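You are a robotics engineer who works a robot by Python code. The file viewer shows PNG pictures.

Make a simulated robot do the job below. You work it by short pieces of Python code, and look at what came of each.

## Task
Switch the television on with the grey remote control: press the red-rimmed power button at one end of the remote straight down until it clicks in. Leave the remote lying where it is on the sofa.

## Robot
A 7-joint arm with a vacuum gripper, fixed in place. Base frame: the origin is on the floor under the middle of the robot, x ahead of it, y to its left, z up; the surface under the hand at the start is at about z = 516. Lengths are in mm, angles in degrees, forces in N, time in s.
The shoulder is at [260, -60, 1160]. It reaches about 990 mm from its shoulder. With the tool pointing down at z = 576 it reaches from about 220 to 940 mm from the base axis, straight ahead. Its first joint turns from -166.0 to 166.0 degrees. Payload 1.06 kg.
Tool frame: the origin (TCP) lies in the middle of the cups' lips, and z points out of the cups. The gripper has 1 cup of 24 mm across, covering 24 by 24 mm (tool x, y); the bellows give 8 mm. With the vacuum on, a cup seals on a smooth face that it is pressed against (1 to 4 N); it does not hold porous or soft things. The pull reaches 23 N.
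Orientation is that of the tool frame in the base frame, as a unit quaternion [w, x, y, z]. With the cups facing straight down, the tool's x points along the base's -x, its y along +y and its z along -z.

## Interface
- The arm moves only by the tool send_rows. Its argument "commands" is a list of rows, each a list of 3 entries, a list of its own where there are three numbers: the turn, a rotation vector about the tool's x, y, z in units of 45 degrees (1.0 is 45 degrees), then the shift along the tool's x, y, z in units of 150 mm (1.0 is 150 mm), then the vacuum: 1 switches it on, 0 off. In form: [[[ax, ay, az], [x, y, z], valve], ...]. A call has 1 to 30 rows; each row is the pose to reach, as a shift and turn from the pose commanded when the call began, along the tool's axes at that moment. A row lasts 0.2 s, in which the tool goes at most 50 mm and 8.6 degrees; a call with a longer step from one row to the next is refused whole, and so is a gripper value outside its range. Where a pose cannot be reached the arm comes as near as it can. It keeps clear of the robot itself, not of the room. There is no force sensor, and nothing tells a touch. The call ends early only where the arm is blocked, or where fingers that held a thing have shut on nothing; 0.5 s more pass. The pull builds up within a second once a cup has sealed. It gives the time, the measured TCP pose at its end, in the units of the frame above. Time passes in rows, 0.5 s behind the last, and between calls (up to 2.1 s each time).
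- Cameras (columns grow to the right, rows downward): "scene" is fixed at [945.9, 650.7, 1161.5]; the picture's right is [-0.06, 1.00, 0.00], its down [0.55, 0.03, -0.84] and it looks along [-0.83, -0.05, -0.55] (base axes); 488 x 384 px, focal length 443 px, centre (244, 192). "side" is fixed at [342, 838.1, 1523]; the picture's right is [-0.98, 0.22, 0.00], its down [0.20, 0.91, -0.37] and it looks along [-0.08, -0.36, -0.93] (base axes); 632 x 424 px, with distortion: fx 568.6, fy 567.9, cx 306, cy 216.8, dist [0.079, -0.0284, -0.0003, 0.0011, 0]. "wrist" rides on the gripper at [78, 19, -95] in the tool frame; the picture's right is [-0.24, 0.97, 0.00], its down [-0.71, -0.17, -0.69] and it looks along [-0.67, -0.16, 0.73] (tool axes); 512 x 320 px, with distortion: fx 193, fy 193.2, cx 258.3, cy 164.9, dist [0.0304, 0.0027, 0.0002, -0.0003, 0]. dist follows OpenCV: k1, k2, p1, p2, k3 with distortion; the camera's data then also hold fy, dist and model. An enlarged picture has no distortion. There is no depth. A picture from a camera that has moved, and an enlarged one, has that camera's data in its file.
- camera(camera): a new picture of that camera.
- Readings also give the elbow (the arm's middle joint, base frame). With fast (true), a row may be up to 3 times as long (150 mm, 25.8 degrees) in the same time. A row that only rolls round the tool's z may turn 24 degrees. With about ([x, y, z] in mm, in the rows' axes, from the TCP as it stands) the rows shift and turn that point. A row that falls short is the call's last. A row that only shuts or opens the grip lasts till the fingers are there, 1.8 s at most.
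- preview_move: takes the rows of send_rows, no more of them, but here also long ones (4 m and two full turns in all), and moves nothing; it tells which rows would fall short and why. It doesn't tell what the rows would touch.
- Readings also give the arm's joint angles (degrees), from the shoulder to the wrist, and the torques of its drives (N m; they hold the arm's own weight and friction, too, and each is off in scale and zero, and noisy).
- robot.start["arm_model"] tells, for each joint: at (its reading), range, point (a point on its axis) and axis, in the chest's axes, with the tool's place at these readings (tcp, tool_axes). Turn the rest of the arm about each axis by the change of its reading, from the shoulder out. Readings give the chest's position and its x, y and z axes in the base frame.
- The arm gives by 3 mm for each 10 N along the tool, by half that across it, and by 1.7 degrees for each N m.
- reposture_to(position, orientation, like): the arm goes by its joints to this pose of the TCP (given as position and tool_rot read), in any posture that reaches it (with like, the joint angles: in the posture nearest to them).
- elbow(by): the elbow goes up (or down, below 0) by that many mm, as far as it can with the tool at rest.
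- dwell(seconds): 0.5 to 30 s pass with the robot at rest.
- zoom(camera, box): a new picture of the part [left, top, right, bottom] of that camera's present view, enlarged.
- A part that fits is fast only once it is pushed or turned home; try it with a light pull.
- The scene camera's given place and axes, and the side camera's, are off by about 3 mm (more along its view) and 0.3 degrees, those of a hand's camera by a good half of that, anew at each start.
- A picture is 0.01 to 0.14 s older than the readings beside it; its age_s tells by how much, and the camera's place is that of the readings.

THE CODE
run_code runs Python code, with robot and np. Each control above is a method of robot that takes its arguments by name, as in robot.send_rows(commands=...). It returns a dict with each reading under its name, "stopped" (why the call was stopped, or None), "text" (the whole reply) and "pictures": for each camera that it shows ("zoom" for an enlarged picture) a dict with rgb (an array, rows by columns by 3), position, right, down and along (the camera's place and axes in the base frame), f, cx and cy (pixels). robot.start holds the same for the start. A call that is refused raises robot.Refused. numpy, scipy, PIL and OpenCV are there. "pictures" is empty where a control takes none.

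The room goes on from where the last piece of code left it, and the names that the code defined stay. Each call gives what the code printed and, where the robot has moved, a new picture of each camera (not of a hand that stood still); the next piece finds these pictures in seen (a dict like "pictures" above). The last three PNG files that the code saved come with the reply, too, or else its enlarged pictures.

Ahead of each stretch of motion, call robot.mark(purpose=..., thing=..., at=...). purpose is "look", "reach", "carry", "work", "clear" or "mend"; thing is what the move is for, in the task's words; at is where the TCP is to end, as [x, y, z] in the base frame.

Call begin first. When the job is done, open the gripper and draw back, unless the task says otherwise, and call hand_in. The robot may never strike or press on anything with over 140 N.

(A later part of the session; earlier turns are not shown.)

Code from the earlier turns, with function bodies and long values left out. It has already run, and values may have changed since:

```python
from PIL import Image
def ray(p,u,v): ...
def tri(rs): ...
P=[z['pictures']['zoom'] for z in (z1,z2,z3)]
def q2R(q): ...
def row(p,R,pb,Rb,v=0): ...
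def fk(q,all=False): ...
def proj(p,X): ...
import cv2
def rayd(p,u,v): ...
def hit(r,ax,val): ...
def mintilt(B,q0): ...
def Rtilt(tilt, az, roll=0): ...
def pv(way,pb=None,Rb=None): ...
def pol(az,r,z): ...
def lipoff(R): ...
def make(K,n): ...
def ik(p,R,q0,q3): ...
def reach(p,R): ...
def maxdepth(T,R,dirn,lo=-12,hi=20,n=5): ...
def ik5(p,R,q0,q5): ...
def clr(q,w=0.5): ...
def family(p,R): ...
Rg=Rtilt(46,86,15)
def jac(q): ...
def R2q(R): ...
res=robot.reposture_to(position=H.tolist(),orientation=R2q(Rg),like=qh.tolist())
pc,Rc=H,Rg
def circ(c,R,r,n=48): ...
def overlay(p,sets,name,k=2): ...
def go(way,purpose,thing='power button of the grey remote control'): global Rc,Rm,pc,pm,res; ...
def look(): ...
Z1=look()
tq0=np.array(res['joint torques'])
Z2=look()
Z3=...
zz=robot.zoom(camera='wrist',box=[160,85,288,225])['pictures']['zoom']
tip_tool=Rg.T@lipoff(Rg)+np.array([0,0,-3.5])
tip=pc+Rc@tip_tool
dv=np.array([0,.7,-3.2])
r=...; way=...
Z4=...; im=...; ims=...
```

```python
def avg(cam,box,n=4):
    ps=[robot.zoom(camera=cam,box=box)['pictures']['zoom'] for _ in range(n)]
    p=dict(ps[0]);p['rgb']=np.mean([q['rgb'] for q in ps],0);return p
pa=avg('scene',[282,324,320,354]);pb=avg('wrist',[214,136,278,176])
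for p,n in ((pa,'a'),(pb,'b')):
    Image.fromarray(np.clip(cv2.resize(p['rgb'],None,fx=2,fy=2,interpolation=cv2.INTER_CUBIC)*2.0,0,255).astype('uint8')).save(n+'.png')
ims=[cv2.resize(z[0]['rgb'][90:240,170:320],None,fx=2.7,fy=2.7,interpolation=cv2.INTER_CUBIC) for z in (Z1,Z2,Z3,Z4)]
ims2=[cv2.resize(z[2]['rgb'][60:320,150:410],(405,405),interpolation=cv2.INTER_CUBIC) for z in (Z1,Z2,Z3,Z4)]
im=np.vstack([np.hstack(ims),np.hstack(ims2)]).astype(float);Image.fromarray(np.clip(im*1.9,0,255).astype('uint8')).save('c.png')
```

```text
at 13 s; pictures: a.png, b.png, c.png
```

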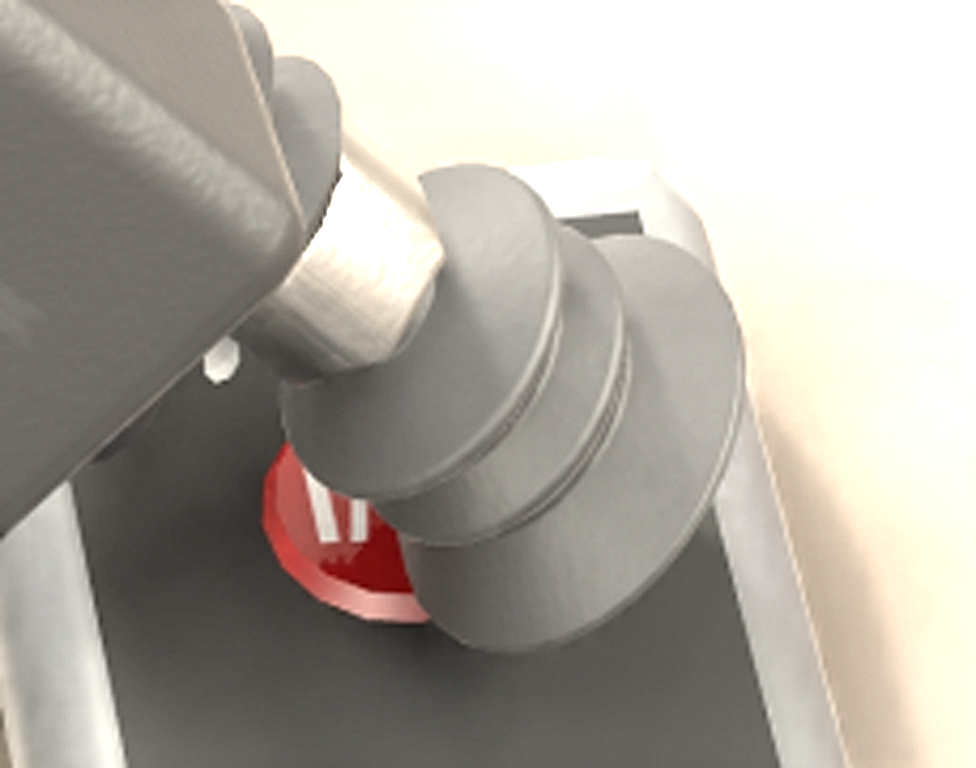

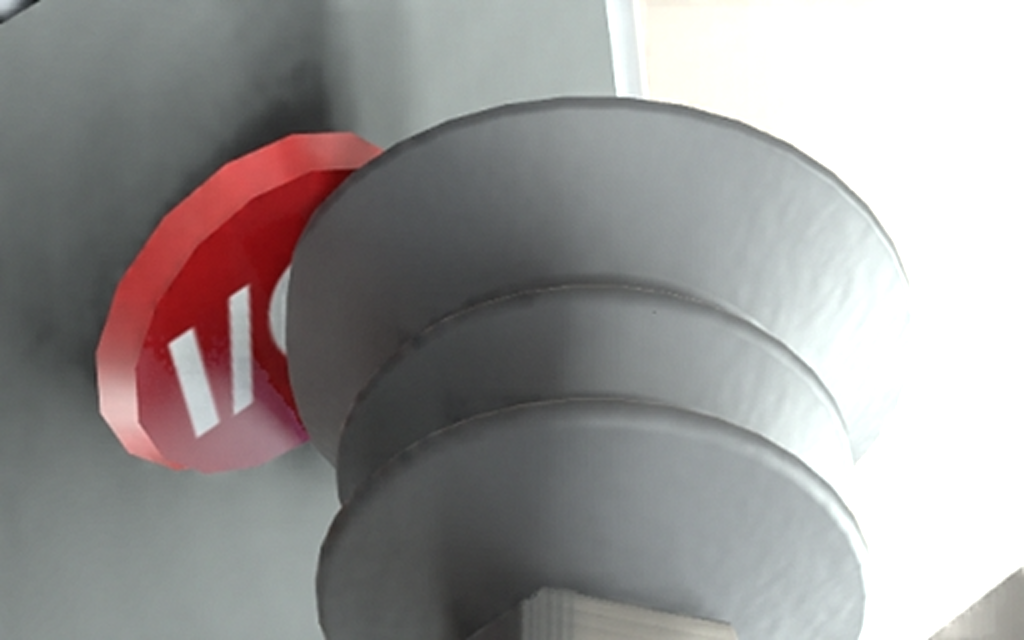

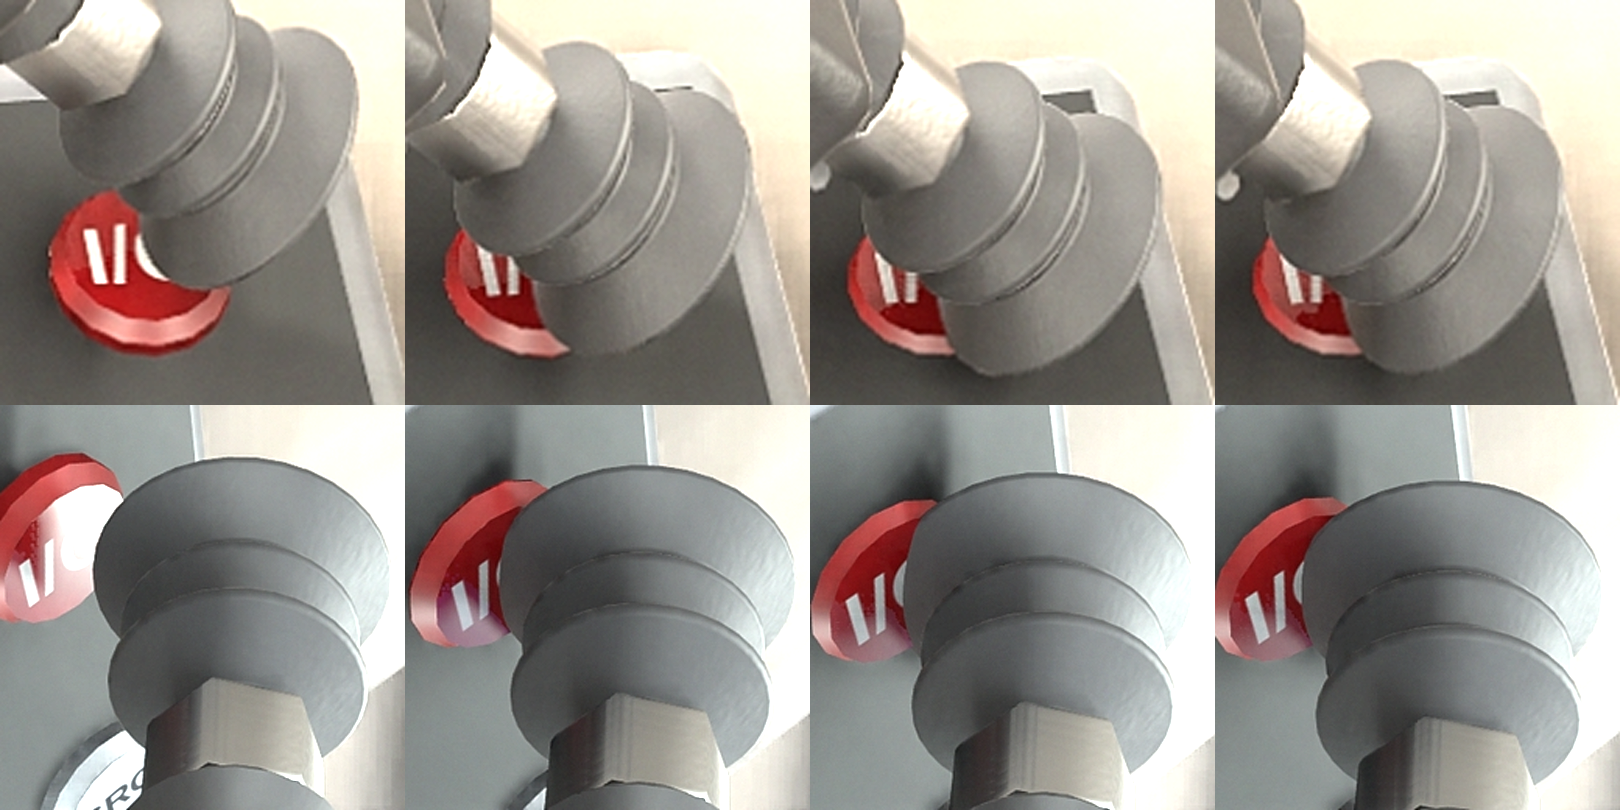

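```python
ds=[(0,-.7,3.2),(0,-2,5.5),(0,-3,8),(0,-3,11),(0,-3,15),(0,-4,25),(-2,-12,50),(-6,-28,85),(-11,-46,118),(-13,-54,132)]
way=[(pc+np.array(d),Rg) for d in ds]
r=pv(way,pc,Rc);print(r['text'])
if r['ok']:
    go(way,'clear')
    y1=robot.zoom(camera='scene',box=[262,318,342,384])['pictures']['zoom'];y2=robot.zoom(camera='side',box=[65,340,195,424])['pictures']['zoom']
    Image.fromarray(np.hstack([P[0]['rgb'],y1['rgb']])).resize((1464,576),Image.LANCZOS).save('a.png')
    Image.fromarray(np.hstack([P[1]['rgb'],y2['rgb']])).save('b.png')
```

```text
every row is in reach
t: 15.6
position: [520.9, 666.0, 762.0]
tool_rot: [0.079, -0.122, 0.913, 0.381]
joint angles: [-69.3, 78.1, 5.2, 75.9, -22.6, -19.6, 77.7]
joint torques: [1.09, -35.26, 3.48, -3.69, -0.54, -0.82, 0.09]
elbow: [402.3, 326.9, 1202.4]
joints allow a turn about the tool's z of: [310.0, -210.0]
chest position: [260.7, 1.2, 1157.9]
chest axes: [[1.0, -0.0001, -0.0009], [0.0001, 1.0, -0.0011], [0.0009, 0.0011, 1.0]]
at 16 s; pictures: scene, wrist, side, a.png, b.png
```

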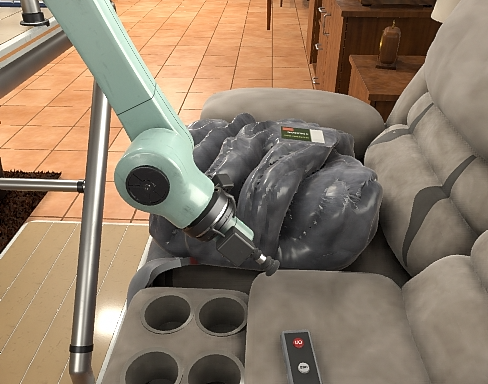

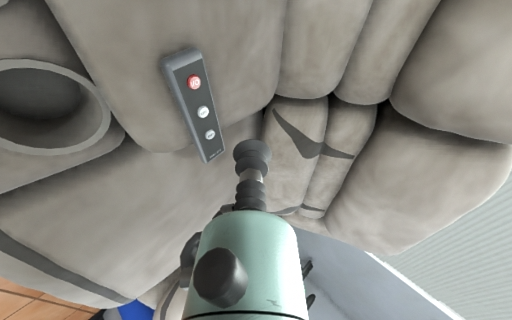

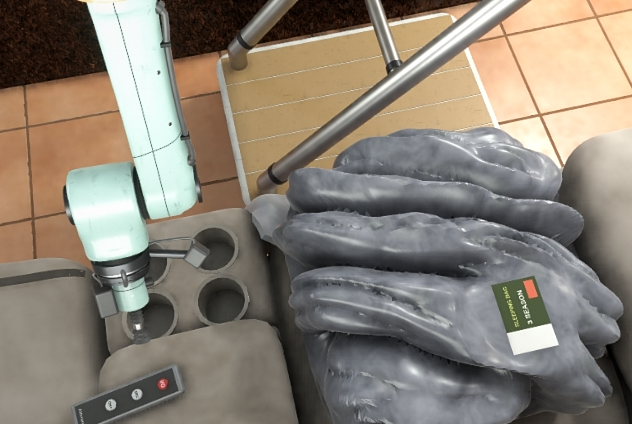

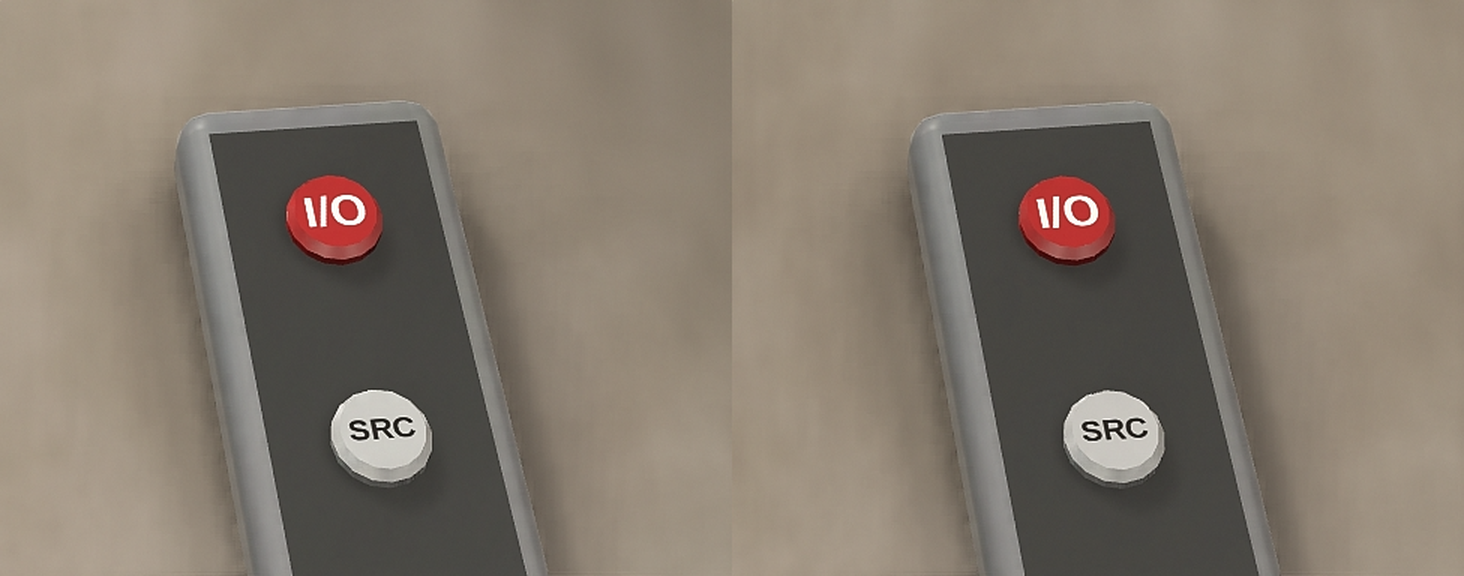

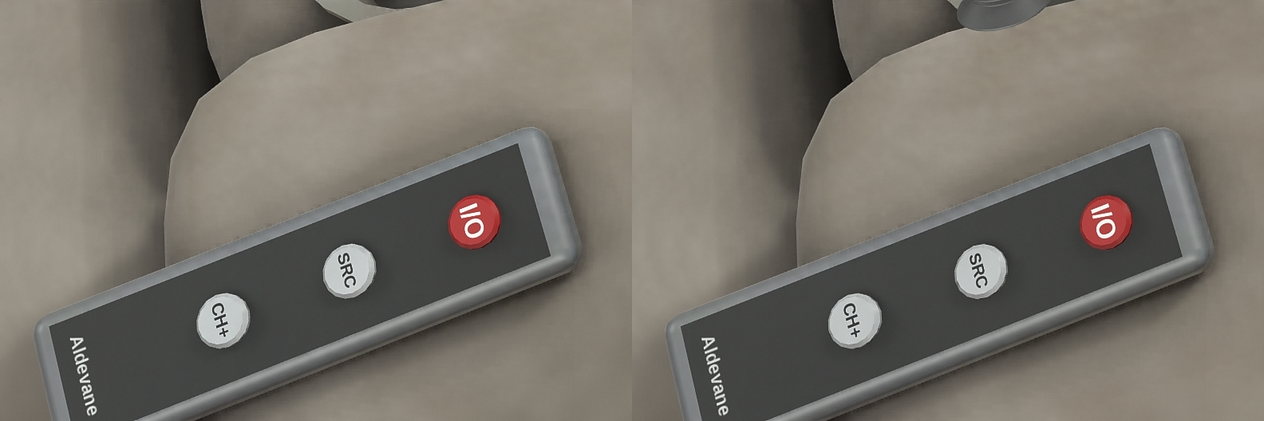

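Request:
hand_in()

```text
Handed in.
```

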